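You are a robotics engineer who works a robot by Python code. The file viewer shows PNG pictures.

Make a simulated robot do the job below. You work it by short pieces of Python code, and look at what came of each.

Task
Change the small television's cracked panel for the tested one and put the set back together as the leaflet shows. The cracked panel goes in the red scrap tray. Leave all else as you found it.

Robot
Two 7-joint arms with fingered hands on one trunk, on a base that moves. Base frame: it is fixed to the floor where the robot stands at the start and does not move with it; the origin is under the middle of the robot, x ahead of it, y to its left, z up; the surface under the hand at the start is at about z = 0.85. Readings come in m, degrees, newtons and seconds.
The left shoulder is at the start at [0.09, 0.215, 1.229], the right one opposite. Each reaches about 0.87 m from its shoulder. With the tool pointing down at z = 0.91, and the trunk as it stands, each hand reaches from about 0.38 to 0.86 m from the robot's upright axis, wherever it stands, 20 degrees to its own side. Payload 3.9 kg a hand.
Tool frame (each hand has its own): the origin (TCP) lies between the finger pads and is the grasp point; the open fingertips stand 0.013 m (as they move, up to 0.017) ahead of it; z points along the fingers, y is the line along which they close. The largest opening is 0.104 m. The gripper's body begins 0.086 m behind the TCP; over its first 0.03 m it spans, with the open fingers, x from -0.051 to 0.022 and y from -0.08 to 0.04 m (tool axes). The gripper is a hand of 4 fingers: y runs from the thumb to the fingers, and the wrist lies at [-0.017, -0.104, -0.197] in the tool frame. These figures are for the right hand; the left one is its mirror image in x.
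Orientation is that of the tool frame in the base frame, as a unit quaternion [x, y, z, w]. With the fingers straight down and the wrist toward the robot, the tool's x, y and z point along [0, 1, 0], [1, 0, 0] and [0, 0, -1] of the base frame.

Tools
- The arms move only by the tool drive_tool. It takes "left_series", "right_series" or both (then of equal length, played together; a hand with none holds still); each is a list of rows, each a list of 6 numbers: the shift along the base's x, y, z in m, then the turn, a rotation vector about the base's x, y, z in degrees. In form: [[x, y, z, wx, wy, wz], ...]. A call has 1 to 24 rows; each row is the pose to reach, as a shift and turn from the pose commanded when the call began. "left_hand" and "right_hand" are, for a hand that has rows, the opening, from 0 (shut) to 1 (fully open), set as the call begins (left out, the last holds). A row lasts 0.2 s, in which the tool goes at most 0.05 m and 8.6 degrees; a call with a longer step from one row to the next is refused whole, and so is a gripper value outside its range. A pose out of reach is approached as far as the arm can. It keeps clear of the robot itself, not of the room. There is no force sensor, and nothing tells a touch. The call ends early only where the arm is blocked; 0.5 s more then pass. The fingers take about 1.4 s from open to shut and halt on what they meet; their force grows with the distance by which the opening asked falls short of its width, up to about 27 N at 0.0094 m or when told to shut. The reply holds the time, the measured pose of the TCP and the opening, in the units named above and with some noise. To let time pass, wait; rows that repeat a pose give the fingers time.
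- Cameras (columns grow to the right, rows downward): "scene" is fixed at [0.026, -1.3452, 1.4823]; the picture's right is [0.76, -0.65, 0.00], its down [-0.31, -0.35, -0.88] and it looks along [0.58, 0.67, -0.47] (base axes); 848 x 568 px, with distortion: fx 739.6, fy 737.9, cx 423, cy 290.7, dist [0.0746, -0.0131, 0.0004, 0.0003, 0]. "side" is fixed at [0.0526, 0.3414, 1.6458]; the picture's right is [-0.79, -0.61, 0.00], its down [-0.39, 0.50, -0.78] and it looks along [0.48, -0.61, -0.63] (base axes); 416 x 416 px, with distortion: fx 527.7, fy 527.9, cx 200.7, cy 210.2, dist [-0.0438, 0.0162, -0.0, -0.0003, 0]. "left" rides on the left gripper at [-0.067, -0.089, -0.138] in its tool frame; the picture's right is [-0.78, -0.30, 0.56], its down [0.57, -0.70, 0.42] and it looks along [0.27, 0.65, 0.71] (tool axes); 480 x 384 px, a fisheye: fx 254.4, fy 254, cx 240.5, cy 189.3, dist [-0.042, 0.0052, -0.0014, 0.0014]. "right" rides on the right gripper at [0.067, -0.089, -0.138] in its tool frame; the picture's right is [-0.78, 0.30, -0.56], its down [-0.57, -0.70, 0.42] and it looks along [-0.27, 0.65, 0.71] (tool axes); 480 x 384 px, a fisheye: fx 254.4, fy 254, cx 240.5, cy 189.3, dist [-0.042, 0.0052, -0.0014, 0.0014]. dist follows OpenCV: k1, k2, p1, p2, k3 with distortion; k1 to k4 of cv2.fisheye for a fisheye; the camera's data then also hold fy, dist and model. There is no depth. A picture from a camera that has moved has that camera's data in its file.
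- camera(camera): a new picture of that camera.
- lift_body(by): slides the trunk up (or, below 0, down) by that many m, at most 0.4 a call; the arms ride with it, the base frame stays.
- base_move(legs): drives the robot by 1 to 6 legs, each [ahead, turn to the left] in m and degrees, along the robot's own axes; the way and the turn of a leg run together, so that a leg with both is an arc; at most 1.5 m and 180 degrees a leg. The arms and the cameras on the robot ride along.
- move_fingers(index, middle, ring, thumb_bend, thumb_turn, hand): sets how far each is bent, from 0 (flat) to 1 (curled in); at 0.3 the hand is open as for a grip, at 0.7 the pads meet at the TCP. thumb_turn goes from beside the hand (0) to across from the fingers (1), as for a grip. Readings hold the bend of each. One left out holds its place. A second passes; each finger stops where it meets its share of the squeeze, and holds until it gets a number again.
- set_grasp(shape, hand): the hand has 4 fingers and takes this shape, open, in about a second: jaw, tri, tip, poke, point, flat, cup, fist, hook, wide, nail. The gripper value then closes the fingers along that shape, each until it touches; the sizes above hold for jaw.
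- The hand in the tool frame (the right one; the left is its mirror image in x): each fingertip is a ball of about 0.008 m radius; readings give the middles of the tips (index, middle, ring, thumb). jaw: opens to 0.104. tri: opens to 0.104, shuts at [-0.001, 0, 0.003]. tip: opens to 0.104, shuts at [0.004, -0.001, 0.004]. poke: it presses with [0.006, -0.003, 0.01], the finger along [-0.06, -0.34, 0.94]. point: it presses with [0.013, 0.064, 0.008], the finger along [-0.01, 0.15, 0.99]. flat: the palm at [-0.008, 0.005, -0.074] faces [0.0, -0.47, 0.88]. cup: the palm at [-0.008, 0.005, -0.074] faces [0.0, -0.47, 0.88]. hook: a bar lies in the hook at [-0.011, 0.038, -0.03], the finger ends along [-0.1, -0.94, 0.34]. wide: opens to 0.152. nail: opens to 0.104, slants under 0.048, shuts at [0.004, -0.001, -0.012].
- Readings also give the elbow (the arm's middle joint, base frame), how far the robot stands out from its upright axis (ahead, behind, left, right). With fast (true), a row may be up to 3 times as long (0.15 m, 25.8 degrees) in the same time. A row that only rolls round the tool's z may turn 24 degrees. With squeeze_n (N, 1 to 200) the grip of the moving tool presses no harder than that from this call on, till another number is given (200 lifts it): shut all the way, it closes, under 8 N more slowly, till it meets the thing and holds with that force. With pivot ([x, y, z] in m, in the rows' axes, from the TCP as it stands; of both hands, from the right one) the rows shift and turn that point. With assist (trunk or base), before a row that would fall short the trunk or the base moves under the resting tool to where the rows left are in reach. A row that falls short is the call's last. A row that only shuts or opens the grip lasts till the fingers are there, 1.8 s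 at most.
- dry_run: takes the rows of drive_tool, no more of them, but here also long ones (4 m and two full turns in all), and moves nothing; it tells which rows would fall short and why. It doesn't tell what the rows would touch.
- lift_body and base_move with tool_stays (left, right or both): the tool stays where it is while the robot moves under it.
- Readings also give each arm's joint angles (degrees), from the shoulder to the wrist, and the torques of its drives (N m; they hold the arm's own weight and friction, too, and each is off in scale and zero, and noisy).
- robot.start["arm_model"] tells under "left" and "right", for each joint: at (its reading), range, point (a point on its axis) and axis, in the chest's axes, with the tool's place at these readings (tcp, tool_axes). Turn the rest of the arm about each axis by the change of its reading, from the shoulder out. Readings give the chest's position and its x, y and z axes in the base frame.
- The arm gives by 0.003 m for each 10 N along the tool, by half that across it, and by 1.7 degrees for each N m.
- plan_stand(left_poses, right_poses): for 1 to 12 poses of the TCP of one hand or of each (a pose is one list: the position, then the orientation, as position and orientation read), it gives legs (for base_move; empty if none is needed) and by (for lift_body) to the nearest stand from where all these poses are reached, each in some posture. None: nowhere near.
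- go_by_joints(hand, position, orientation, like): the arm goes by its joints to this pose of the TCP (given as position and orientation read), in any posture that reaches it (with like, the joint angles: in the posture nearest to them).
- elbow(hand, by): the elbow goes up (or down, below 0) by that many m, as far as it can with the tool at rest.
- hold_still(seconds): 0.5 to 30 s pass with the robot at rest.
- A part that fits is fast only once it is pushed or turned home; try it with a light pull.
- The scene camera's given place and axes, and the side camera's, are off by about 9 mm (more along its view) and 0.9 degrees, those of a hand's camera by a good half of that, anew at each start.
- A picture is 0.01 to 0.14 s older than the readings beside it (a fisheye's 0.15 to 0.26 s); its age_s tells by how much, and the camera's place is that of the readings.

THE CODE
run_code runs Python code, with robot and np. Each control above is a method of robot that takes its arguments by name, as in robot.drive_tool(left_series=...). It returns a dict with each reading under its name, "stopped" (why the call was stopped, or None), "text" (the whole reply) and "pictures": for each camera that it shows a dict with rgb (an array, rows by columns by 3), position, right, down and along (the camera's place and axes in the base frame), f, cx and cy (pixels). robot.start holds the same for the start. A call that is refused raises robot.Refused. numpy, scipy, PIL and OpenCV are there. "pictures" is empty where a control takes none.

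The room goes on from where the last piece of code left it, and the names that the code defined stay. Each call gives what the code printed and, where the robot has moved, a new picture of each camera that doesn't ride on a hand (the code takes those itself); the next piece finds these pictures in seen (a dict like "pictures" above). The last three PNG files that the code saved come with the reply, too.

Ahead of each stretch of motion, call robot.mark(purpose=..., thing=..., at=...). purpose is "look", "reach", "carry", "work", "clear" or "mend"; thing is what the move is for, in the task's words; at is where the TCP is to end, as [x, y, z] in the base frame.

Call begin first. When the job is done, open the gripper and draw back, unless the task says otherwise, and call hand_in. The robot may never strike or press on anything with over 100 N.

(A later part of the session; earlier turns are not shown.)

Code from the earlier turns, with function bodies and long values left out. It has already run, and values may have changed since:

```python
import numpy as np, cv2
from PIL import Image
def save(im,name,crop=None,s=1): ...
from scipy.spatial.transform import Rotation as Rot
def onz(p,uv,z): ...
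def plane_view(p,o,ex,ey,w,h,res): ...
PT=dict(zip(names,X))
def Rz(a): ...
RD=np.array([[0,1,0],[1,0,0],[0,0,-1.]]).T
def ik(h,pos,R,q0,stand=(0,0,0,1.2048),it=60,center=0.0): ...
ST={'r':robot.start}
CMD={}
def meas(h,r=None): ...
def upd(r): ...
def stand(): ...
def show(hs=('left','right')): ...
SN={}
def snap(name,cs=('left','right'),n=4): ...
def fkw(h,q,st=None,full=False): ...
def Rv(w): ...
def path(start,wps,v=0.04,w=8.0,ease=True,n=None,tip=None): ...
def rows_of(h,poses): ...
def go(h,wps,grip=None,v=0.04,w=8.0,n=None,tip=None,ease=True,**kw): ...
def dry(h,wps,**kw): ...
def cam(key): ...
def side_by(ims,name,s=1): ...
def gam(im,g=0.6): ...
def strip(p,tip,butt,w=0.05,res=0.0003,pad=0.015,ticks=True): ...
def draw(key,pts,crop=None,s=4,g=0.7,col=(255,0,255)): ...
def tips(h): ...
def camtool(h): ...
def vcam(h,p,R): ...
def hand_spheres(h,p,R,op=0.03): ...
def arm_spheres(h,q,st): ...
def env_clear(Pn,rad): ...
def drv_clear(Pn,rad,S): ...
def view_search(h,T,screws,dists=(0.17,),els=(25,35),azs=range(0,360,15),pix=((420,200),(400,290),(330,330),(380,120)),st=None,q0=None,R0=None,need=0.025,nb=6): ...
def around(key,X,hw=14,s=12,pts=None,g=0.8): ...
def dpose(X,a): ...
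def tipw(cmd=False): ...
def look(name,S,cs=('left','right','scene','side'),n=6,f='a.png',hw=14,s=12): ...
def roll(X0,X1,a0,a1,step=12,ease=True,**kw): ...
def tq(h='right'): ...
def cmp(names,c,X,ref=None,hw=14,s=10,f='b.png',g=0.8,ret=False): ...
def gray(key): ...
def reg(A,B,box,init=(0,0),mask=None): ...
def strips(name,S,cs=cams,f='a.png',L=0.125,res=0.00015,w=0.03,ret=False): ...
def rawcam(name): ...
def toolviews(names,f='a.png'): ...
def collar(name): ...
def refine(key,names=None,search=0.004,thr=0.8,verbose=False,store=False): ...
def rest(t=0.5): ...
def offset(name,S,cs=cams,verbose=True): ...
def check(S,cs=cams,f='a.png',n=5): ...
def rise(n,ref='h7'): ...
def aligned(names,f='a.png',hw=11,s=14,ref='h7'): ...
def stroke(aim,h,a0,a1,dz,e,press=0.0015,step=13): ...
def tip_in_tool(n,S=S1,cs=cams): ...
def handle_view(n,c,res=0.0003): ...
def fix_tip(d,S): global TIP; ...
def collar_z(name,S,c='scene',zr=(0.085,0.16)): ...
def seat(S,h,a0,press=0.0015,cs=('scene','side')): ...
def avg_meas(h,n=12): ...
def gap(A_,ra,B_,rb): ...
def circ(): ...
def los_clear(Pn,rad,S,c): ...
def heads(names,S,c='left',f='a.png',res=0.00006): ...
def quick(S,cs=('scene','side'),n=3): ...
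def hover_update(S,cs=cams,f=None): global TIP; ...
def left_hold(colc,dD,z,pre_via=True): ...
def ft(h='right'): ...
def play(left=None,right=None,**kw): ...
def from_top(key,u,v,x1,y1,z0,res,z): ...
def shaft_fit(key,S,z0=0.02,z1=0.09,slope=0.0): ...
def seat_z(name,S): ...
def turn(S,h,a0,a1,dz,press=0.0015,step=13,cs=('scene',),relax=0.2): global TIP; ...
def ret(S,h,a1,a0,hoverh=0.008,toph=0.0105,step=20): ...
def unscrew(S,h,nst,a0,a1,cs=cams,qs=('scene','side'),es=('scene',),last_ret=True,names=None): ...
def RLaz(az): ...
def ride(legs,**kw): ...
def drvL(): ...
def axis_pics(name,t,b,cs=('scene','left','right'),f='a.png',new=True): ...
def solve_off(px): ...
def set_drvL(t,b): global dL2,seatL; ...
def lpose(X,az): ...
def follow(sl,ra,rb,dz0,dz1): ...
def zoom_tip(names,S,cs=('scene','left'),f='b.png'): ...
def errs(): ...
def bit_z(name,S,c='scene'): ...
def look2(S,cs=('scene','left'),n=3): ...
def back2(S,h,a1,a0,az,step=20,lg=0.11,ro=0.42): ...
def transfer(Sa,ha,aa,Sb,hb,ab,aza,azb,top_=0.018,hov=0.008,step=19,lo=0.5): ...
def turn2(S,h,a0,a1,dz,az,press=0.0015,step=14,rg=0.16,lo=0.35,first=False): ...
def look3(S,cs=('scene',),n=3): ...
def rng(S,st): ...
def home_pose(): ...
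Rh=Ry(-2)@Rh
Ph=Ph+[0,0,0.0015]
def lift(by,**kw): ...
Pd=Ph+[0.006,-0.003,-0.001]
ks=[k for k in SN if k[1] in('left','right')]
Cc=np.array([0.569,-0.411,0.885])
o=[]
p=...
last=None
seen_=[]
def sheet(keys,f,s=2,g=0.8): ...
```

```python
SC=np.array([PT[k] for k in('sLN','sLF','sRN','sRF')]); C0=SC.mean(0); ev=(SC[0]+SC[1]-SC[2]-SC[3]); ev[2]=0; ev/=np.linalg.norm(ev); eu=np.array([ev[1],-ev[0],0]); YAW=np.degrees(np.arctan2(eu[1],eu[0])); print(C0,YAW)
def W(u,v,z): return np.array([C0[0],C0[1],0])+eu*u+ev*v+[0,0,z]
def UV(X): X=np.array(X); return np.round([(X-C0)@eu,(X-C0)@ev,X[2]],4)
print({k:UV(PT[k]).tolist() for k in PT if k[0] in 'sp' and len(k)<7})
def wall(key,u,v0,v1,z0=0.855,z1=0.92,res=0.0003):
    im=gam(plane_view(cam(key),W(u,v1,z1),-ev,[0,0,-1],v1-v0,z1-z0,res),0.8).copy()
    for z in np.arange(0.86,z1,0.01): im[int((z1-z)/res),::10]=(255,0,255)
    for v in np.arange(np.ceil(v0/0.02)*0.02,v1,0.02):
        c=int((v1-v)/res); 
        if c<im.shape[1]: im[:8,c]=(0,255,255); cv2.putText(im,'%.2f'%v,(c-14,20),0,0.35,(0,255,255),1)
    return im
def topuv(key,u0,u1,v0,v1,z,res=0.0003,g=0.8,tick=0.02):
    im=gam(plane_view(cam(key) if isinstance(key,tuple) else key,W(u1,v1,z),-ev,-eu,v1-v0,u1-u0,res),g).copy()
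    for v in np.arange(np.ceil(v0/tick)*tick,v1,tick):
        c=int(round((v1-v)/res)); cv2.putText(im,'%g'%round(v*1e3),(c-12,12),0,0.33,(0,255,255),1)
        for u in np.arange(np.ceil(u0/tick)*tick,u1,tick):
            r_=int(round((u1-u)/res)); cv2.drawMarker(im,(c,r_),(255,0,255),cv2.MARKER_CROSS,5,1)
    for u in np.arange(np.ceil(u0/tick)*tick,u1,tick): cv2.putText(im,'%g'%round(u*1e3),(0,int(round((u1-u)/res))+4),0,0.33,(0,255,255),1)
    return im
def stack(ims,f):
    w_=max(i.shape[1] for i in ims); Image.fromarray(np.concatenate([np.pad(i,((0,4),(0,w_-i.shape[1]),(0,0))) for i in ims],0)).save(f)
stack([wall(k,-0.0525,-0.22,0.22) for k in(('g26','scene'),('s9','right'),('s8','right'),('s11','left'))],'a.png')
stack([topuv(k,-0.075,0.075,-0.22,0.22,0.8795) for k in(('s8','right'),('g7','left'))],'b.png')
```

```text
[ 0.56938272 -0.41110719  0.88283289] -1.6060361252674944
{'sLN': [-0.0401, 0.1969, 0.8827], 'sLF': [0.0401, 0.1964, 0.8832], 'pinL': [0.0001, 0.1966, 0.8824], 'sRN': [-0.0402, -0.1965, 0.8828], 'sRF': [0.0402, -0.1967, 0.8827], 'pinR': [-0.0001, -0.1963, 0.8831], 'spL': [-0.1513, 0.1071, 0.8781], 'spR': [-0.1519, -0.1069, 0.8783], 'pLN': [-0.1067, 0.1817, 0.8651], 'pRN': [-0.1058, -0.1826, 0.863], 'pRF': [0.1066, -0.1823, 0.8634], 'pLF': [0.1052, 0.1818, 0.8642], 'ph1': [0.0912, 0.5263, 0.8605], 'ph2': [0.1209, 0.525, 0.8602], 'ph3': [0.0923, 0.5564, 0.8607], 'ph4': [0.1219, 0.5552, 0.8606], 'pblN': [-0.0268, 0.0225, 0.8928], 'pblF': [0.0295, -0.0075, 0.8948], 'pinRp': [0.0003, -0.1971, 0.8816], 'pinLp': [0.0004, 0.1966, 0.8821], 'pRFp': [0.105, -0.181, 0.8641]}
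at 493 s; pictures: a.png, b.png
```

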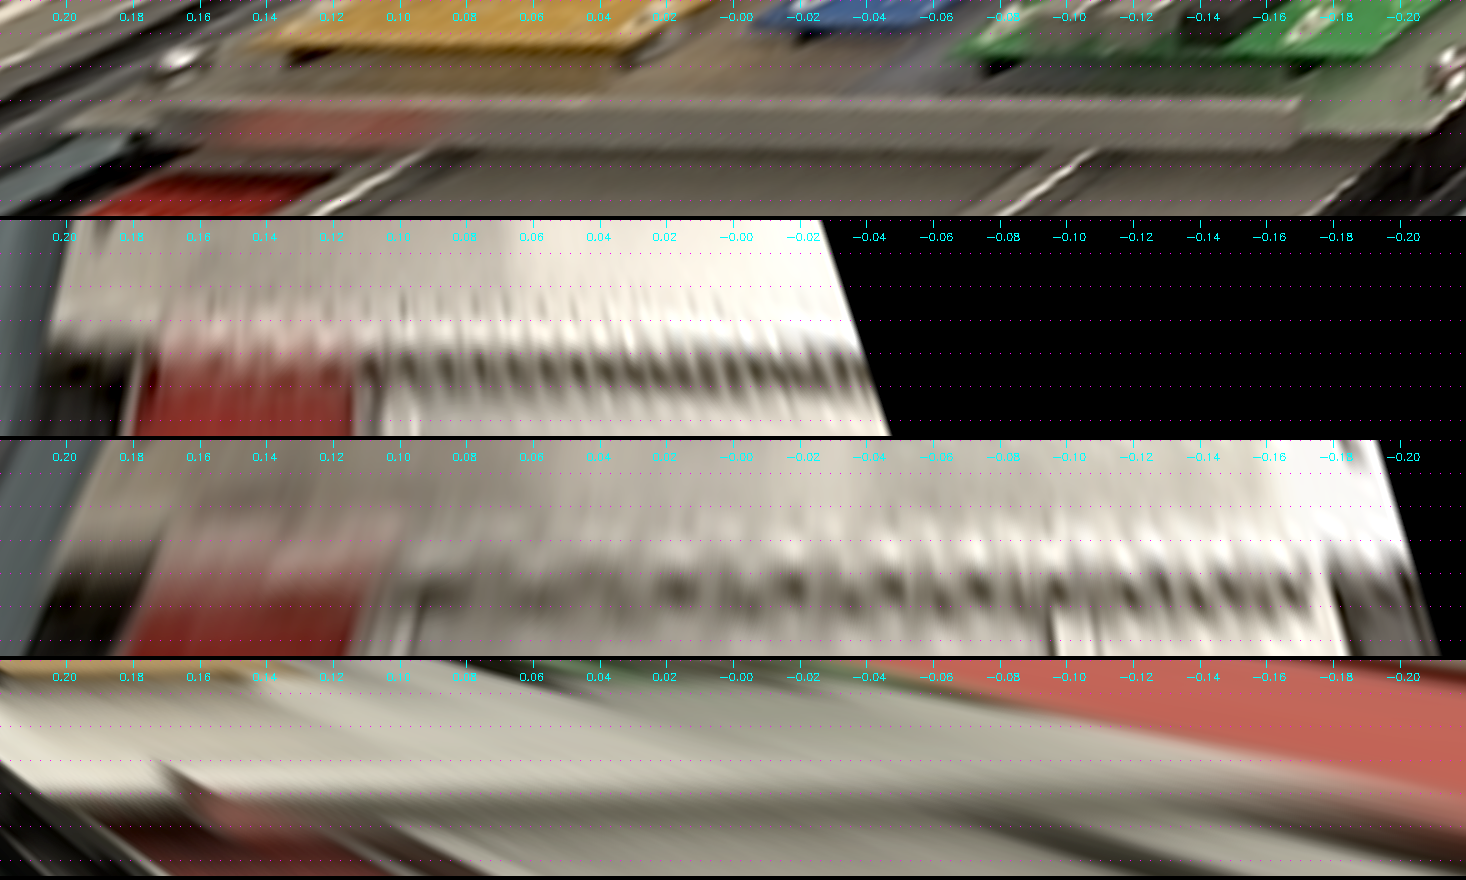

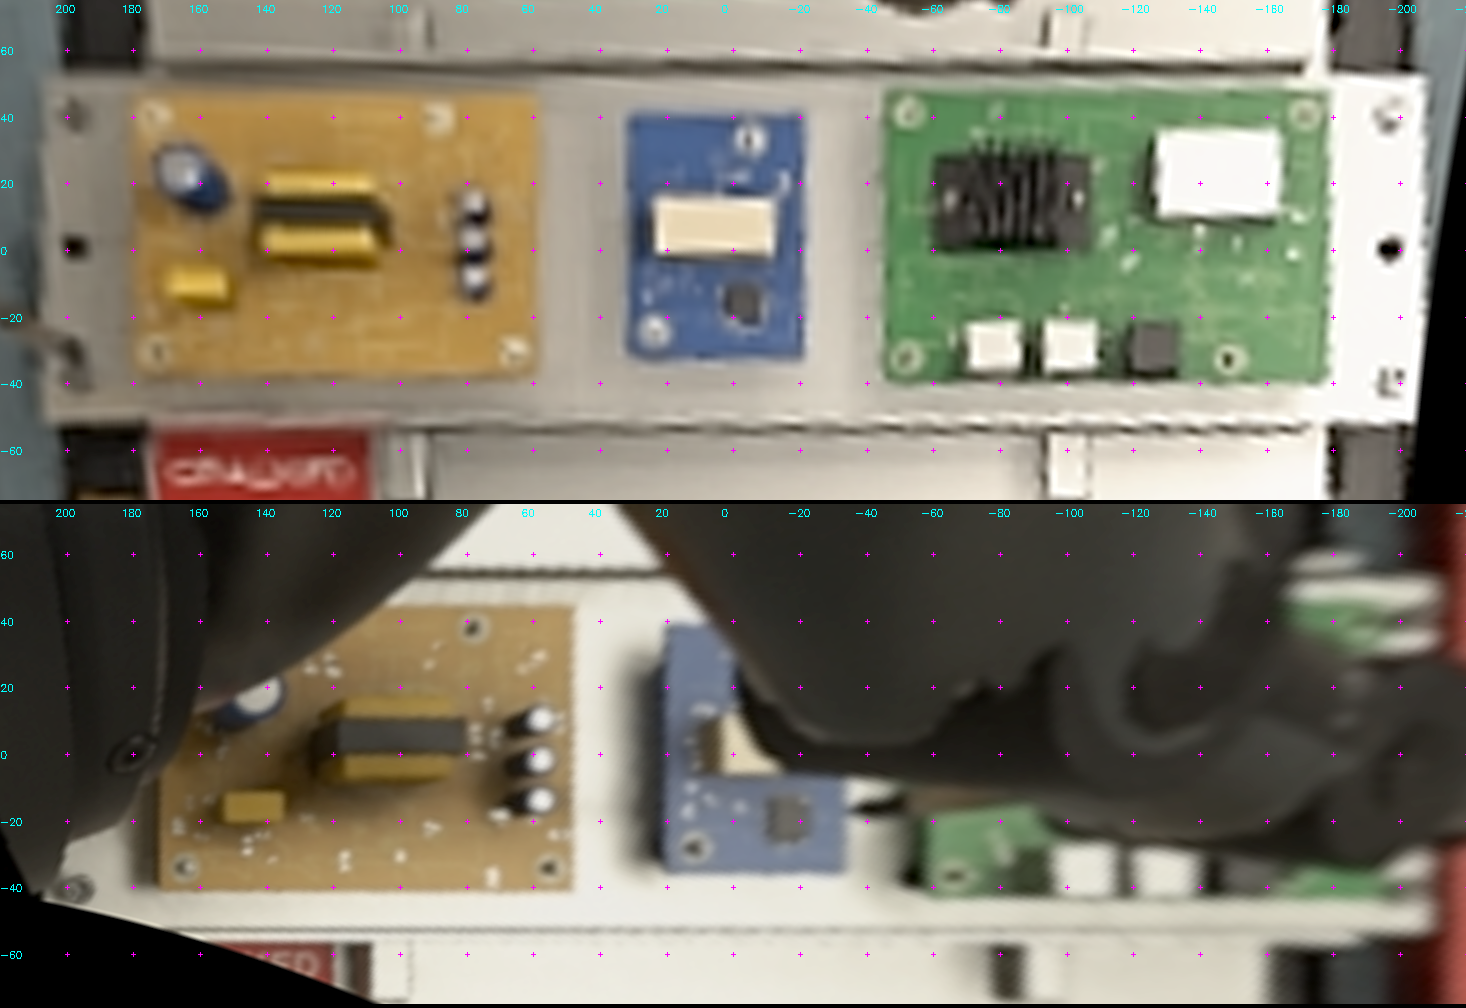

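```python
def emu(poses,stf):
    s=stand(); Rr=Rz(s[2]-stf[2]); c0=np.array([s[0],s[1],s[3]]); c1=np.array([stf[0],stf[1],stf[3]])
    return [(c0+Rr@(np.array(p_)-c1),Rr@R_) for p_,R_ in poses]
VG=0.128; ZG=0.8875
def cposes(c,yaw,dz=0):
    R=Rz(yaw)@RD; e_=Rz(yaw)@np.array([0,1.,0]); c=np.array([c[0],c[1],ZG+dz])
    return (c+e_*VG,R),(c-e_*VG,R)
CT0=np.array([0.451,0.015])
cw=[(C0[:2],0.1),(C0[:2],0),(C0[:2],0.07),(C0[:2]*0.5+CT0*0.5,0.07),(CT0,0.07),(CT0,-0.012),(CT0,0.1)]
for hd in(0,10,20):
    for zt in(1.275,):
        print('---',hd,zt)
        for i,hh in enumerate(('left','right')):
            w=emu([cposes(c,YAW,dz_)[i] for c,dz_ in cw],(0.08,-0.26,hd,zt))
            if hh=='left': w=[(CMD['left'][0]+[0,0,0.0],CMD['left'][1])]+w
            r_=robot.dry_run(**{hh+'_series':rows_of(hh,w)}); print(hh,r_['text'].split('\n')[0][:400])
print([k for k in r_ if k!='pictures'])
```

```text
--- 0 1.275
left every row is in reach
right right hand would fall short: row 2, 4, 5, 6, 7 (row 2: joint 1, 2 at its end (1 is at the shoulder); short by 0.02 m and 0.0 degrees; another posture of the arm reaches the last pose; with assist the robot looks for a place from which the rows are in reach)
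--- 10 1.275
left every row is in reach
right every row is in reach
--- 20 1.275
left every row is in reach
right right hand would fall short: row 4, 5, 6, 7 (row 4: joint 2, 4 at its end (1 is at the shoulder); short by 0.13 m and 0.0 degrees; another posture of the arm reaches the last pose; with assist the robot looks for a place from which the rows are in reach)
['stopped', 'text', 'right hand would fall short', 'right fingertips at the last pose, as now bent (base frame)']
at 493 s; pictures: scene, side
```

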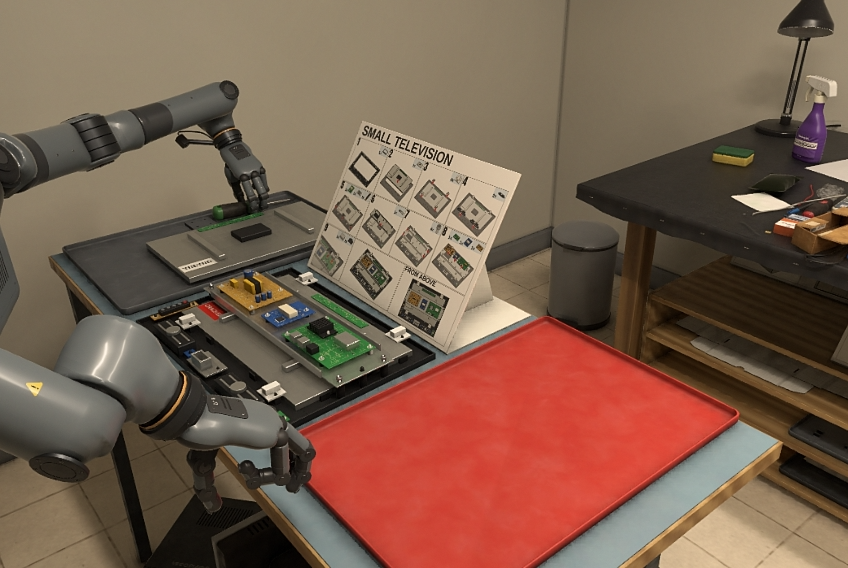

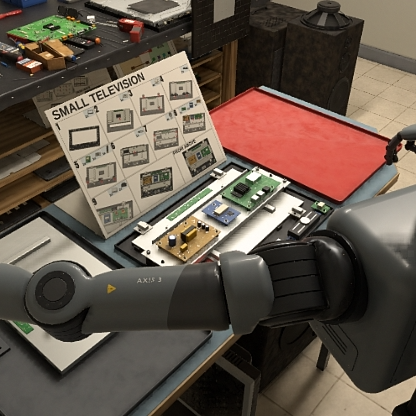

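```python
def track(hh,poses,q0,st,center=0.05,sub=4):
    q=np.array(q0,float); out=[]; prev=None
    for p_,R_ in poses:
        seq=[(p_,R_)] if prev is None else path(prev,[(p_,R_)],n=sub,ease=False)
        for a_,b_ in seq: q,e=ik(hh,a_,b_,q,st,center=center,it=40 if prev is not None else 120)
        prev=(p_,R_); out.append((np.round(q).astype(int).tolist(),round(e*1e3,1),np.round(fkw(hh,q,st,True)[2][3],2).tolist()))
    return out
for st in((0.08,-0.26,12,1.275),(0.08,-0.26,12,1.36)):
  for q0 in([21,40,-57,119,22,-59,26],[6,58,5,142,84,-85,-8],[20,30,-10,100,60,-40,0]):
    print(st,q0)
    for x in track('right',[cposes(c,YAW,dz_)[1] for c,dz_ in cw[:6]],q0,st)[::1]: print('   ',x)
  print('left')
  for x in track('left',[cposes(c,YAW,dz_)[0] for c,dz_ in cw[:6]],[10,60,0,100,90,-80,0],st): print('   ',x)
```

```text
(0.08, -0.26, 12, 1.275) [21, 40, -57, 119, 22, -59, 26]
    ([-20, 32, 8, 140, 20, -83, 26], np.float64(0.0), [0.15, -0.63, 1.04])
    ([-25, 27, 0, 128, 12, -66, 25], np.float64(0.0), [0.12, -0.61, 1.03])
    ([-23, 31, 5, 137, 18, -78, 26], np.float64(0.0), [0.14, -0.63, 1.04])
    ([-11, 19, -37, 138, -20, -93, 47], np.float64(0.0), [0.17, -0.55, 1.0])
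    ([2, -7, -60, 110, -39, -102, 61], np.float64(0.0), [0.2, -0.4, 0.99])
    ([-2, -3, -61, 102, -38, -91, 68], np.float64(0.0), [0.19, -0.42, 0.99])
(0.08, -0.26, 12, 1.275) [6, 58, 5, 142, 84, -85, -8]
    ([-26, 49, 7, 140, 27, -74, 40], np.float64(0.0), [0.15, -0.69, 1.1])
    ([-28, 44, -5, 129, 14, -61, 40], np.float64(0.0), [0.13, -0.67, 1.08])
    ([-27, 47, 3, 137, 23, -70, 40], np.float64(0.0), [0.14, -0.69, 1.1])
    ([-10, 22, -38, 139, -18, -94, 50], np.float64(0.0), [0.18, -0.56, 1.0])
    ([4, -6, -61, 110, -37, -104, 62], np.float64(0.0), [0.21, -0.4, 0.99])
    ([-1, -2, -61, 102, -37, -91, 69], np.float64(0.0), [0.2, -0.43, 0.99])
(0.08, -0.26, 12, 1.275) [20, 30, -10, 100, 60, -40, 0]
    ([-24, 41, 7, 140, 24, -78, 34], np.float64(0.0), [0.15, -0.67, 1.07])
    ([-27, 36, -2, 128, 13, -63, 33], np.float64(0.0), [0.13, -0.65, 1.06])
    ([-25, 40, 4, 137, 21, -74, 34], np.float64(0.0), [0.14, -0.66, 1.07])
    ([-13, 16, -36, 138, -22, -92, 43], np.float64(0.0), [0.16, -0.53, 0.99])
    ([0, -9, -60, 110, -41, -101, 59], np.float64(0.0), [0.19, -0.39, 0.99])
    ([-3, -4, -60, 102, -40, -90, 67], np.float64(0.0), [0.18, -0.42, 0.99])
left
    ([45, 14, -66, 108, 13, -92, 69], np.float64(0.0), [0.32, 0.04, 1.08])
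    ([41, 15, -74, 98, 7, -79, 74], np.float64(0.0), [0.3, 0.04, 1.07])
    ([45, 16, -69, 106, 13, -88, 72], np.float64(0.0), [0.32, 0.04, 1.08])
    ([25, 56, -56, 134, 18, -74, 64], np.float64(0.0), [0.18, 0.21, 1.12])
    ([-8, 104, -29, 134, 32, -27, 63], np.float64(0.0), [0.06, 0.26, 1.33])
    ([-5, 85, -38, 124, 23, -31, 56], np.float64(0.0), [0.05, 0.26, 1.23])
(0.08, -0.26, 12, 1.36) [21, 40, -57, 119, 22, -59, 26]
    ([-30, 70, -10, 131, 17, -52, 65], np.float64(0.0), [0.18, -0.74, 1.27])
    ([-23, 59, -24, 115, 4, -44, 65], np.float64(0.0), [0.18, -0.71, 1.21])
    ([-27, 69, -16, 126, 12, -49, 67], np.float64(0.0), [0.18, -0.74, 1.26])
    ([-5, 42, -49, 130, -13, -81, 74], np.float64(0.0), [0.23, -0.64, 1.13])
    ([10, 6, -67, 104, -26, -97, 79], np.float64(0.0), [0.25, -0.45, 1.08])
    ([7, 6, -68, 92, -29, -85, 85], np.float64(0.0), [0.24, -0.46, 1.07])
(0.08, -0.26, 12, 1.36) [6, 58, 5, 142, 84, -85, -8]
    ([-27, 37, -1, 131, 15, -65, 34], np.float64(0.0), [0.13, -0.65, 1.15])
    ([-26, 32, -8, 115, 7, -51, 34], np.float64(0.0), [0.12, -0.63, 1.13])
    ([-27, 36, -4, 126, 12, -61, 34], np.float64(0.0), [0.12, -0.64, 1.14])
    ([-18, 19, -37, 127, -24, -77, 50], np.float64(0.0), [0.14, -0.55, 1.09])
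    ([-5, -5, -59, 101, -41, -88, 66], np.float64(0.0), [0.17, -0.42, 1.07])
    ([-4, -1, -60, 90, -39, -79, 76], np.float64(0.0), [0.18, -0.43, 1.07])
(0.08, -0.26, 12, 1.36) [20, 30, -10, 100, 60, -40, 0]
    ([-26, 35, -1, 130, 14, -66, 32], np.float64(0.0), [0.13, -0.64, 1.14])
    ([-26, 30, -7, 115, 7, -52, 32], np.float64(0.0), [0.12, -0.62, 1.12])
    ([-26, 34, -3, 126, 12, -62, 32], np.float64(0.0), [0.12, -0.64, 1.14])
    ([-19, 17, -36, 127, -24, -76, 49], np.float64(0.0), [0.13, -0.54, 1.09])
    ([-6, -6, -59, 101, -42, -88, 65], np.float64(0.0), [0.17, -0.41, 1.07])
    ([-4, -2, -59, 90, -40, -78, 76], np.float64(0.0), [0.18, -0.43, 1.07])
left
    ([33, 10, -66, 98, 1, -82, 65], np.float64(0.0), [0.27, 0.02, 1.12])
    ([31, 9, -72, 84, -4, -68, 71], np.float64(0.0), [0.26, 0.01, 1.11])
    ([33, 11, -69, 95, 0, -78, 67], np.float64(0.0), [0.27, 0.02, 1.12])
    ([15, 48, -57, 123, 6, -66, 59], np.float64(0.0), [0.15, 0.18, 1.16])
    ([-5, 84, -38, 124, 22, -31, 55], np.float64(0.0), [0.05, 0.25, 1.31])
    ([-4, 70, -44, 110, 14, -28, 52], np.float64(0.0), [0.05, 0.23, 1.24])
at 493 s; pictures: none, as the robot has not moved
```

```python
robot.mark(purpose='clear',thing='screwdriver (laid at its place)',at=[0.81,0.114,1.105])
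r=lift(0.235)
snap('g29',('scene','left'),4); refine(('g29','left'),search=0.008,verbose=True)
p=cam(('g29','left')); save(draw(p,[[0.722,0.1245,0.869],[0.922,0.113,0.869]],(0,0,480,384),2,0.7),'b.png')
STF=(0.08,-0.261,12,stand()[3])
hl,hr=cposes(C0,YAW,0.135)
sl=path(CMD['left'],[(np.array([0.68,-0.06,1.09]),Rz(-50)@RD),hl],v=0.045,w=8); print(len(sl),min(env_clear(*hand_spheres('left',p_,R_,0.12)) for p_,R_ in sl)); dry('left',sl)
pe,Re=emu([cposes(C0,YAW,0.16)[1]],STF)[0]; print(pe)
qt,e=ik('right',pe,Re,[-20,40,-10,130,14,-66,38],stand(),it=100); print(np.round(qt),e)
q0=np.array(ST['r']['right_joint angles'])
for f in np.linspace(0,1,8): pp,RR_,pts=fkw('right',q0+(qt-q0)*f,None,True); print(np.round(pp,3),np.round(RR_[:,2],2),np.round(pts[3],2))
```

```text
left [0.8086 0.1178 1.1067] w 0.0473 q [35.8, 75.4, -13.7, 35.1, 105.0, -94.8, -99.7]  err mm [-1.6  3.7  3.4] deg [-0.12  0.18 -0.23]
right [ 0.2963 -0.7697  1.1694] w 0.0622 q [17.6, 140.7, -49.8, 131.0, -26.4, 10.6, 142.3]  err mm [-0.5  0.   0.7] deg [-0.09 -0.07 -0.09]
t 497.2 stand [  0.0801  -0.2599 -27.8207   1.3592]
('g29', 'left') 16 [ 0.2  0.1 -0.3] [ 0.15 -0.01 -0.16] med 0.09
12 0.11122744414811381
every row is in reach
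left fingertips at the last pose, as now bent (base frame): [[0.601, -0.291, 1.023], [0.602, -0.27, 1.022], [0.564, -0.25, 1.08], [0.539, -0.279, 1.023]]
[ 0.27515187 -0.78455937  1.0475    ]
[-26.  44.   4. 138.  22. -73.  38.] 1.2120639188705891e-06
[ 0.296 -0.77   1.17 ] [ 0. -0. -1.] [-0.07 -0.66  1.57]
[ 0.362 -0.733  1.157] [ 0.19 -0.   -0.98] [-0.07 -0.71  1.52]
[ 0.408 -0.712  1.157] [ 0.34 -0.02 -0.94] [-0.07 -0.74  1.46]
[ 0.432 -0.714  1.16 ] [ 0.44 -0.07 -0.9 ] [-0.07 -0.76  1.39]
[ 0.431 -0.736  1.154] [ 0.44 -0.13 -0.89] [-0.09 -0.75  1.33]
[ 0.402 -0.764  1.131] [ 0.34 -0.17 -0.92] [-0.1  -0.72  1.26]
[ 0.348 -0.785  1.093] [ 0.18 -0.13 -0.97] [-0.12 -0.68  1.21]
[ 0.275 -0.785  1.048] [ 0. -0. -1.] [-0.14 -0.62  1.17]
at 497 s; pictures: scene, side, b.png
```

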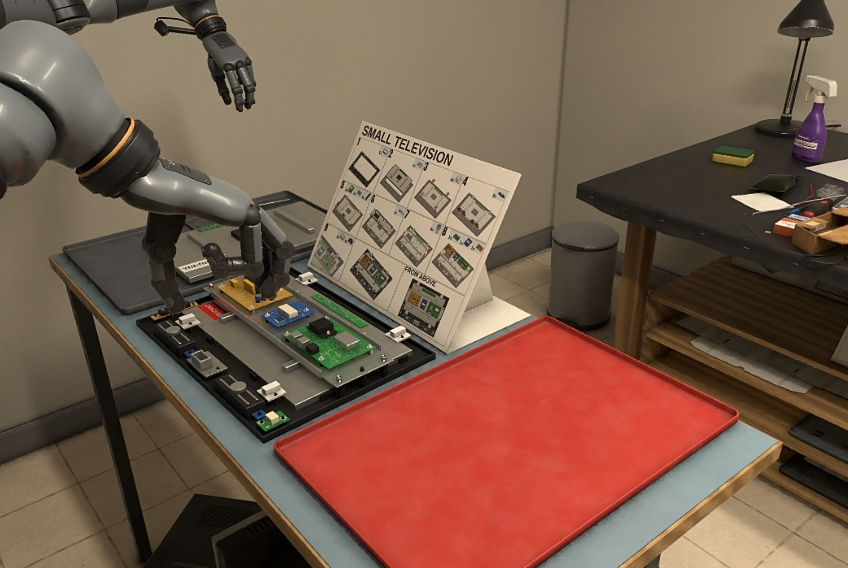

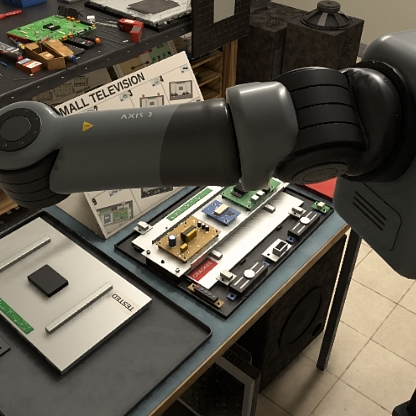

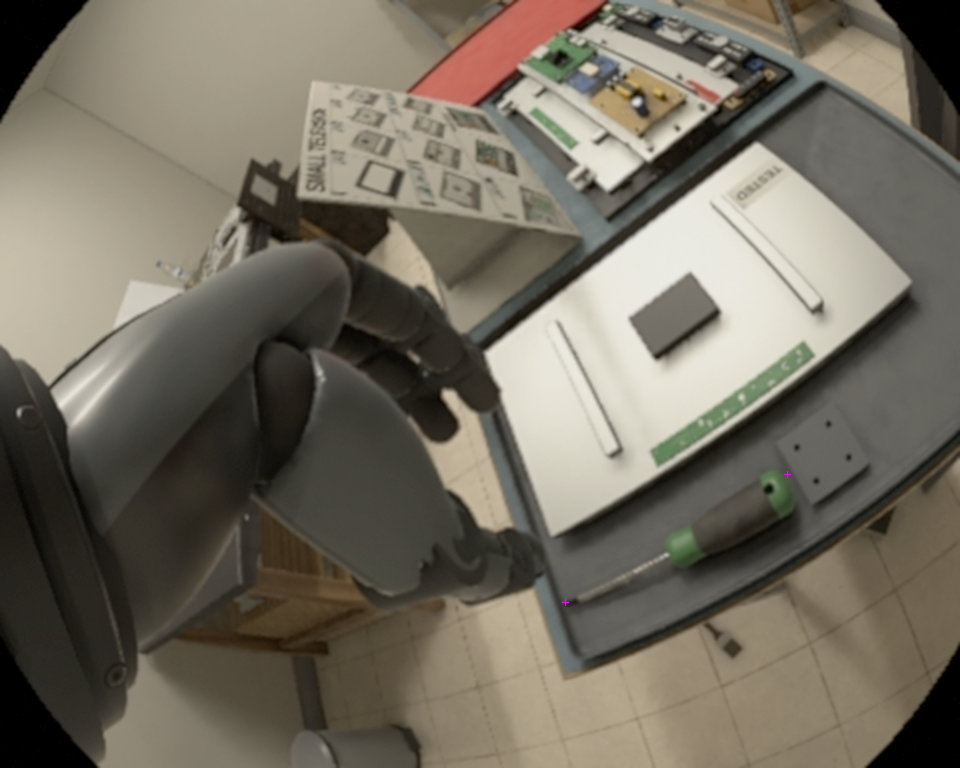

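```python
robot.mark(purpose='reach',thing='chassis',at=[float(v) for v in cposes(C0,YAW)[0][0]])
r=play(left=sl,lh=1.0)
r=upd(robot.go_by_joints(hand='right',position=[float(v) for v in pe],orientation=[float(v) for v in Rot.from_matrix(Re).as_quat()],like=[float(v) for v in qt])); CMD['right']=(pe,Re); show()
for hh in('left','right'): r=upd(robot.set_grasp(shape='wide',hand=hh))
ft('left'); ft('right')
r=ride([[0,39.8]],tool_stays='left'); rest(); show()
```

```text
left [ 0.5729 -0.2821  1.0268] w 0.0968 q [8.7, 57.3, -45.3, 135.9, 6.2, -91.3, 88.3]  err mm [-0.1  1.1  4.3] deg [-0.17 -0.32 -0.01]
t 500.3 stand [  0.0782  -0.2591 -27.8386   1.3609]
left [ 0.5728 -0.2804  1.0265] w 0.0968 q [9.1, 58.2, -45.5, 136.3, 7.0, -91.2, 88.7]  err mm [-0.2  2.8  4. ] deg [-0.25 -0.24 -0.18]
right [ 0.2761 -0.784   1.0461] w 0.0622 q [-25.8, 43.8, 3.8, 137.8, 22.1, -72.5, 37.0]  err mm [ 0.9  0.6 -1.4] deg [-0.01 -0.26  0.1 ]
t 504.0 stand [  0.0789  -0.2589 -27.8207   1.359 ]
[[-15.2, 82.8, -13.5], [10.7, 83.2, -12.4], [37.2, 83.0, -16.2], [-0.2, -84.8, -14.5]] [0.13, 0.16, 0.13, 0.0, 0.96] 0.1504
[[14.5, 81.8, -12.2], [-10.9, 83.1, -13.5], [-36.3, 73.8, -12.4], [-0.1, -84.0, -13.7]] [0.15, 0.17, 0.2, 0.0, 0.96] 0.1446
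left [ 0.5731 -0.2786  1.0255] w 0.1504 q [43.5, 16.2, -70.3, 104.4, 10.6, -86.1, 72.2]  err mm [0.1 4.6 3. ] deg [-0.   -0.16  0.31]
right [ 0.5661 -0.5364  1.0466] w 0.1515 q [-25.7, 43.7, 3.8, 137.7, 22.1, -72.8, 37.1]  err mm [-0.4  0.  -0.5] deg [ 0.12  0.04 -0.02]
t 512.5 stand [ 0.0787 -0.2599 12.1808  1.3601]
left [ 0.5731 -0.279   1.0254] w 0.1504 q [43.5, 16.2, -70.3, 104.5, 10.6, -86.1, 72.2]  err mm [0.1 4.2 2.9] deg [-0.   -0.16  0.31]
right [ 0.5661 -0.5367  1.0465] w 0.1515 q [-25.6, 43.7, 3.8, 137.7, 22.1, -72.9, 37.1]  err mm [-0.4 -0.3 -0.6] deg [ 0.12  0.04 -0.18]
t 513.0 stand [ 0.0789 -0.2599 12.1336  1.3601]
at 513 s; pictures: scene, side
```

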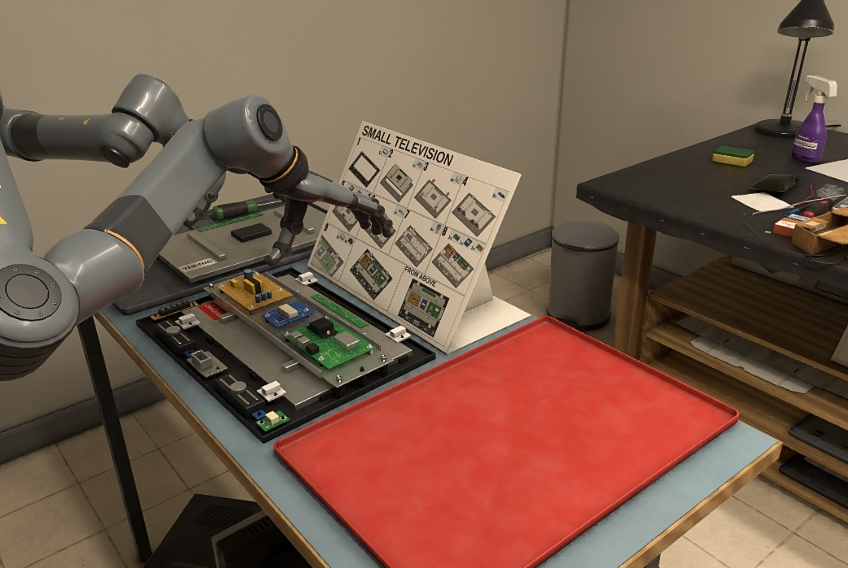

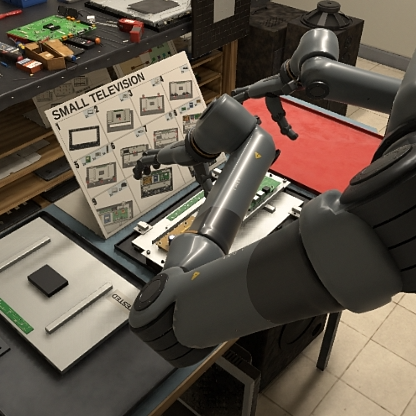

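```python
w=[cposes(c,YAW,dz_) for c,dz_ in cw]
r_=robot.dry_run(left_series=rows_of('left',[x[0] for x in w]),right_series=rows_of('right',[x[1] for x in w])); print(r_['text'][:600])
def both(wps,v=0.03,w=8,n=None,ease=True,**kw):
    sl=path(CMD['left'],[x[0] for x in wps],v=v,w=w,n=n,ease=ease); sr=path(CMD['right'],[x[1] for x in wps],v=v,w=w,n=n,ease=ease)
    if len(sl)!=len(sr):
        N=max(len(sl),len(sr)); sl=path(CMD['left'],[x[0] for x in wps],v=v,w=w,n=N,ease=ease); sr=path(CMD['right'],[x[1] for x in wps],v=v,w=w,n=N,ease=ease)
    return play(left=sl,right=sr,**kw)
if r_['text'].startswith('every'):
    r=both([cposes(C0,YAW,0.05)],v=0.03,lh=0.82,rh=0.82); rest(); ft('left'); ft('right')
    snap('c1',('scene','side','left','right'),5)
    for c in('left','right'): refine(('c1',c),search=0.008,verbose=True)
    sheet([('c1','left'),('c1','right')],'a.png')
```

```text
every row is in reach
left fingertips at the last pose, as now bent (base frame): [[0.537, 0.13, 1.005], [0.537, 0.156, 1.004], [0.538, 0.182, 1.008], [0.37, 0.149, 1.004]]
right fingertips at the last pose, as now bent (base frame): [[0.53, -0.1, 1.002], [0.53, -0.126, 1.001], [0.53, -0.152, 1.005], [0.363, -0.11, 1.002]]
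left [ 0.5731 -0.2786  0.9413] w 0.125 q [39.6, 15.3, -76.4, 94.3, 5.1, -75.1, 76.1]  err mm [0.1 4.6 3.8] deg [-0.   -0.16  0.31]
right [ 0.5654 -0.5388  0.9374] w 0.1296 q [-26.9, 37.4, -5.9, 123.5, 10.9, -57.3, 36.1]  err mm [-0.4  0.3 -0.1] deg [ 0.16 -0.   -0.01]
t 514.4 stand [ 0.0789 -0.2603 12.1336  1.3596]
[[-13.5, 69.2, -3.7], [11.0, 70.3, -2.4], [36.0, 70.5, -5.6], [0.1, -70.7, -4.5]] [0.24, 0.24, 0.23, 0.0, 0.97] 0.1243
[[12.4, 68.0, -1.9], [-11.3, 68.4, -1.8], [-36.3, 69.7, -5.5], [-0.2, -69.2, -4.9]] [0.25, 0.25, 0.23, 0.02, 0.97] 0.1234
('c1', 'left') 15 [ 0.4  0.4 -0.9] [0.08 0.02 0.01] med 0.14
('c1', 'right') 13 [ 0.  -1.6 -0.1] [-0.06  0.17  0.02] med 0.21
at 515 s; pictures: scene, side, a.png
```

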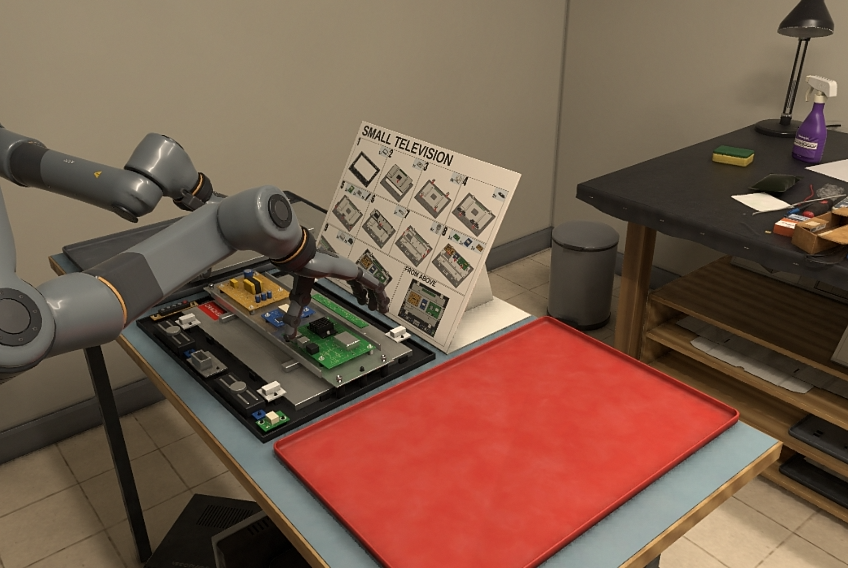

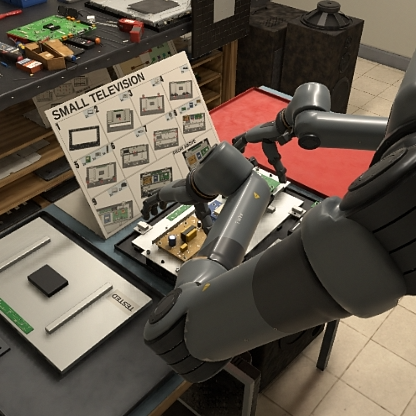

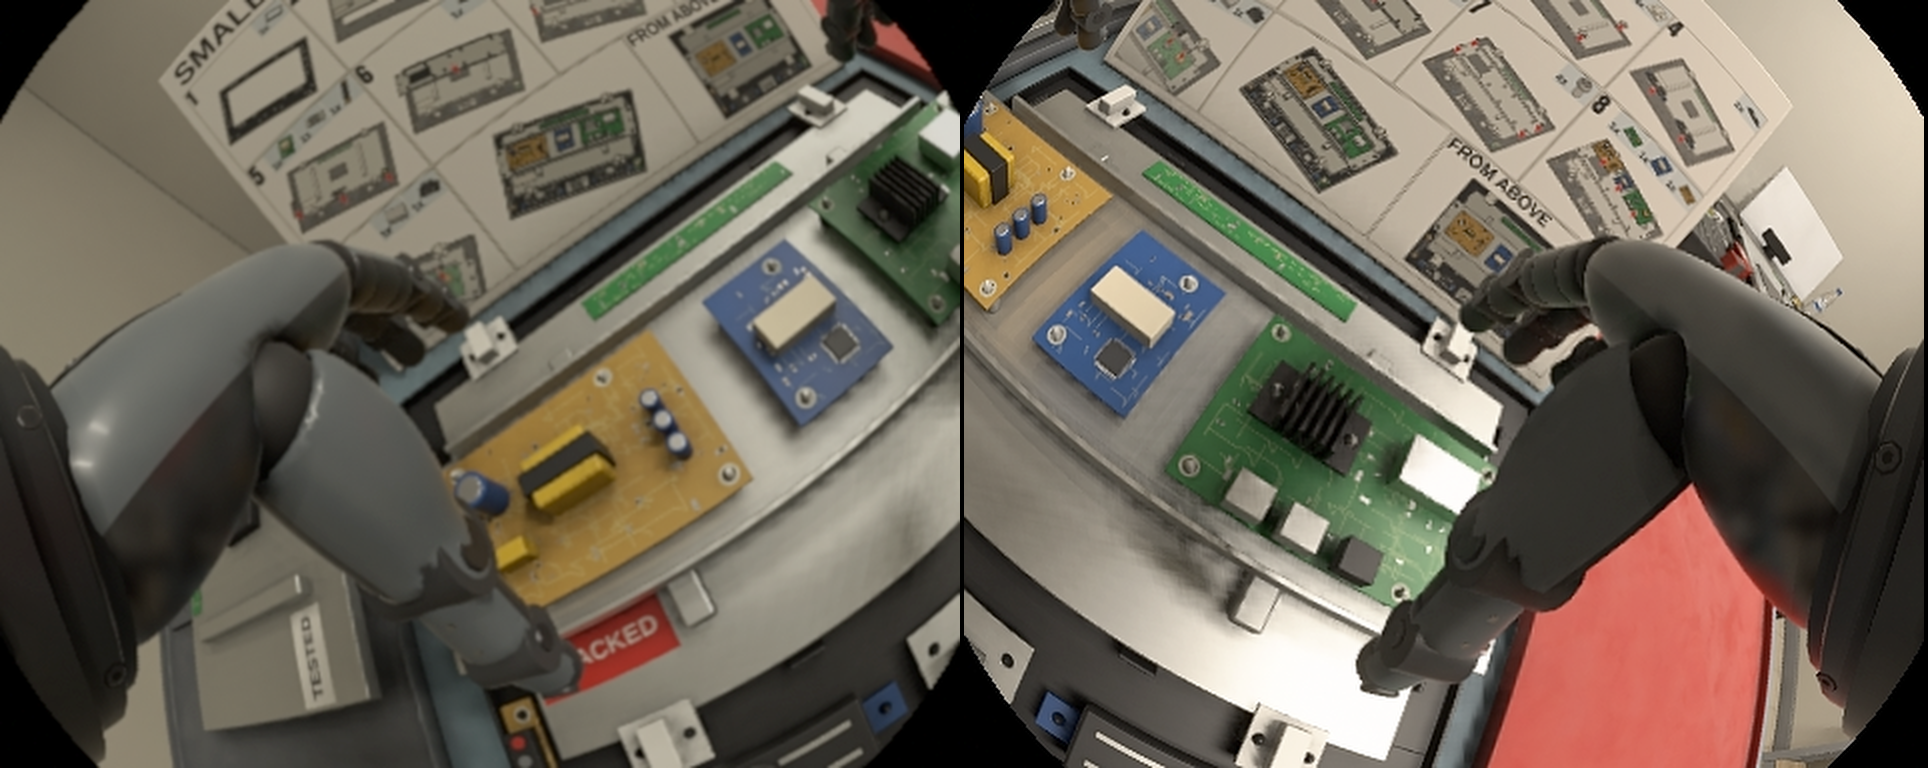

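```python
ZG=0.8855
pm,Rm=meas('left'); CMD['left']=(pm-[0,0.0005,0.001],Rm)
r=both([cposes(C0,YAW,0.012),cposes(C0,YAW,0.0)],v=0.016,quiet=True); rest(); errs()
print(np.round([UV(t) for t in tips('left')],4).tolist()); print(np.round([UV(t) for t in tips('right')],4).tolist())
TQ0=(ST['r']['left_joint torques'],ST['r']['right_joint torques'])
snap('c2',('scene','side','left','right'),5)
for c in('left','right'): refine(('c2',c),search=0.008,verbose=True)
sheet([('c2','left'),('c2','right')],'a.png')
```

```text
left err [-0.5  0.3 -0.7] rot [ 0.1 -0.1 -0.2] w 0.1245  right err [-1.  -0.  -0.3] rot [ 0.2  0.1 -0. ] w 0.1250  
[[0.0687, 0.1145, 0.8886], [0.0699, 0.139, 0.8873], [0.0701, 0.164, 0.8905], [-0.0712, 0.1286, 0.8892]]
[[0.0682, -0.1147, 0.8875], [0.0686, -0.1398, 0.8871], [0.0687, -0.1644, 0.8904], [-0.0722, -0.1284, 0.8891]]
('c2', 'left') 9 [ 0.7 -0.2 -1.8] [ 0.17 -0.06  0.05] med 0.15
('c2', 'right') 9 [-0.2 -0.1  0.2] [-0.03  0.07 -0.08] med 0.33
at 517 s; pictures: scene, side, a.png
```

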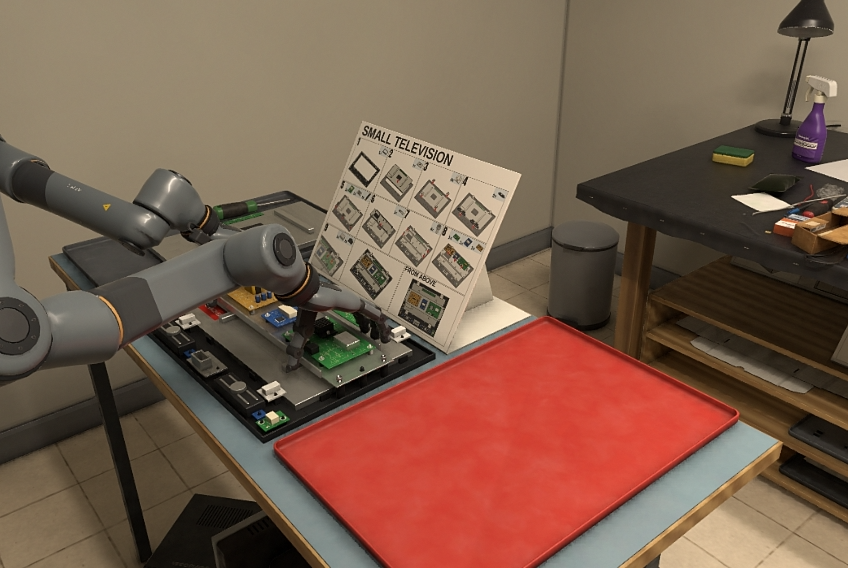

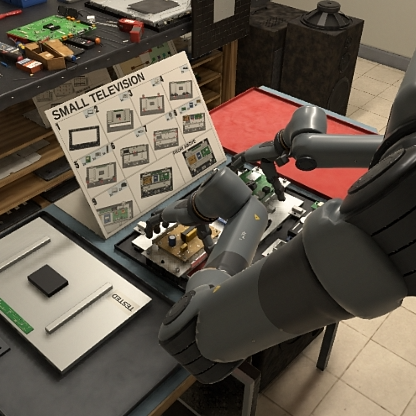

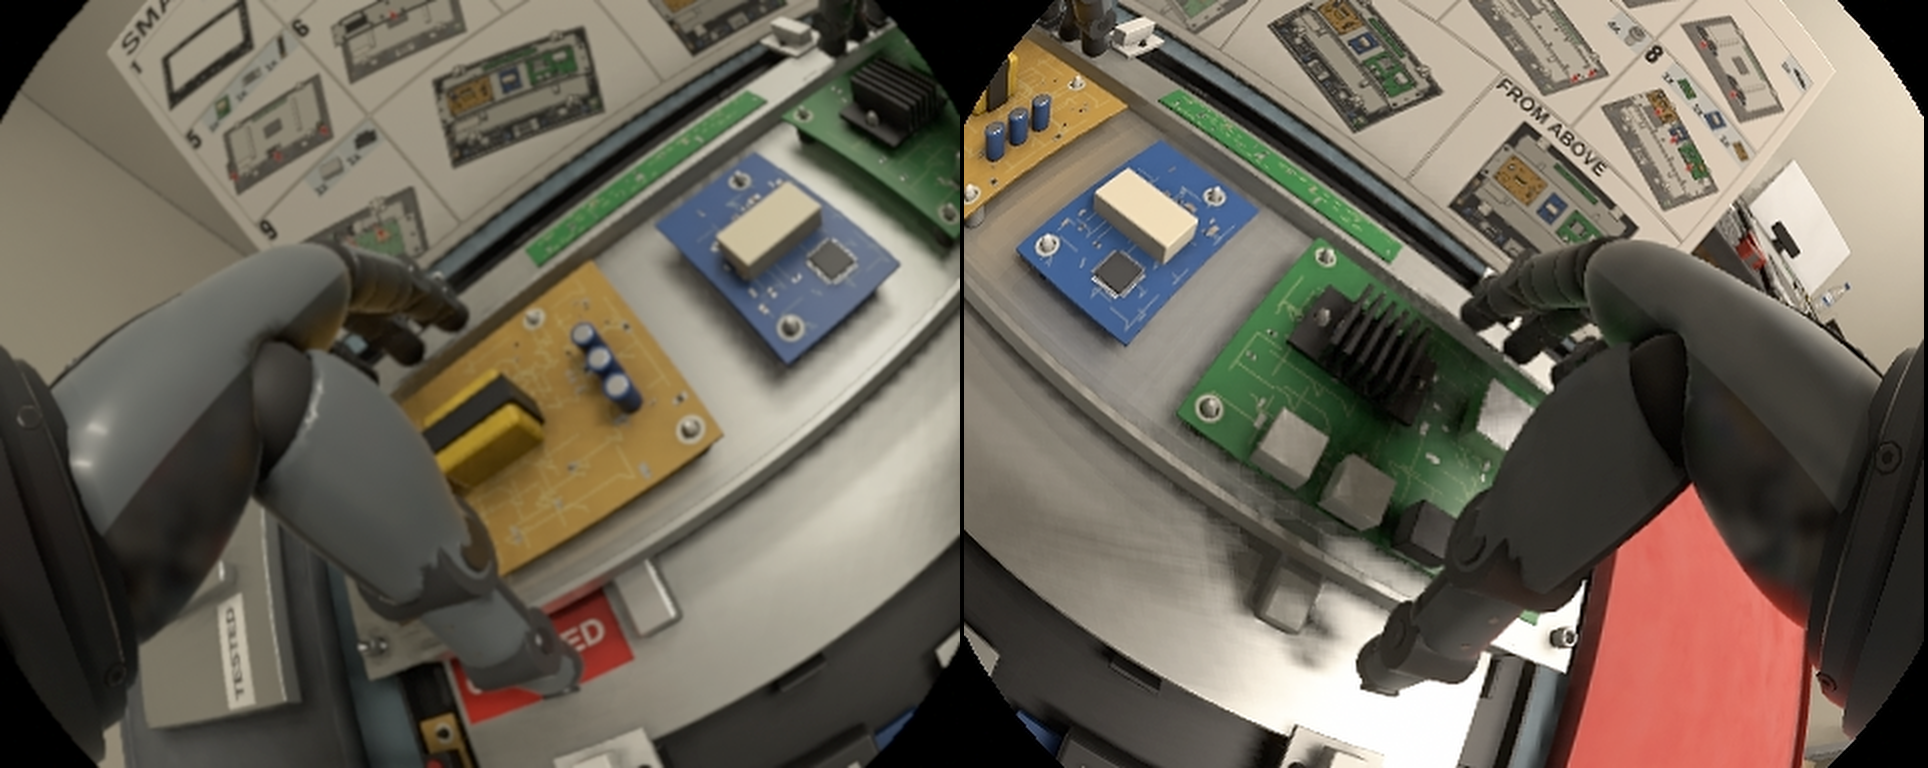

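```python
CG=C0+np.array([0.001,0,0])
r=both([cposes(CG,YAW,0.0)],n=1,lh=0.6,rh=0.6,quiet=True); rest(0.8); errs(); ft('left'); ft('right')
print(np.round([UV(t) for t in tips('left')],4).tolist()); print(np.round([UV(t) for t in tips('right')],4).tolist())
snap('c3',('scene','side','left','right'),8)
for c in('left','right'): refine(('c3',c),search=0.008,verbose=True)
sheet([('c3','left'),('c3','right')],'a.png'); TQ1=(ST['r']['left_joint torques'],ST['r']['right_joint torques']); print(TQ0,TQ1)
```

```text
left err [ 1.2 -0.6  3.5] rot [-0.1 -0.1 -0.2] w 0.1014  right err [0.2 1.7 1.3] rot [ 0.3 -0.   0.1] w 0.0944  
[[-12.3, 58.2, 3.6], [10.7, 57.1, 3.8], [34.5, 56.8, -0.3], [0.5, -59.6, 0.9]] [0.31, 0.32, 0.32, 0.3, 0.98] 0.1014
[[11.2, 59.8, 1.8], [-10.2, 57.0, 4.1], [-34.8, 57.7, 1.5], [0.3, -60.3, 0.7]] [0.29, 0.32, 0.32, 0.3, 0.98] 0.0944
[[0.0604, 0.1149, 0.8855], [0.0594, 0.1379, 0.8853], [0.0592, 0.1617, 0.8893], [-0.0573, 0.1281, 0.888]]
[[0.0609, -0.1149, 0.8851], [0.0582, -0.1363, 0.8826], [0.0589, -0.161, 0.8851], [-0.0591, -0.1262, 0.8861]]
('c3', 'left') 9 [ 0.9  0.2 -0.7] [ 0.16 -0.04  0.22] med 0.19
('c3', 'right') 9 [ 1.2 -0.3 -1.3] [-0.1   0.03 -0.3 ] med 0.4
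([11.71, -3.72, 5.38, 6.93, -1.21, 0.22, 0.07], [3.14, 5.36, 5.02, 6.23, -1.0, 0.7, 0.1]) ([9.2, -3.27, 3.42, 5.81, -0.4, -0.13, -0.17], [0.58, 5.37, 2.99, 4.16, -0.42, -0.09, -0.08])
at 519 s; pictures: scene, side, a.png
```

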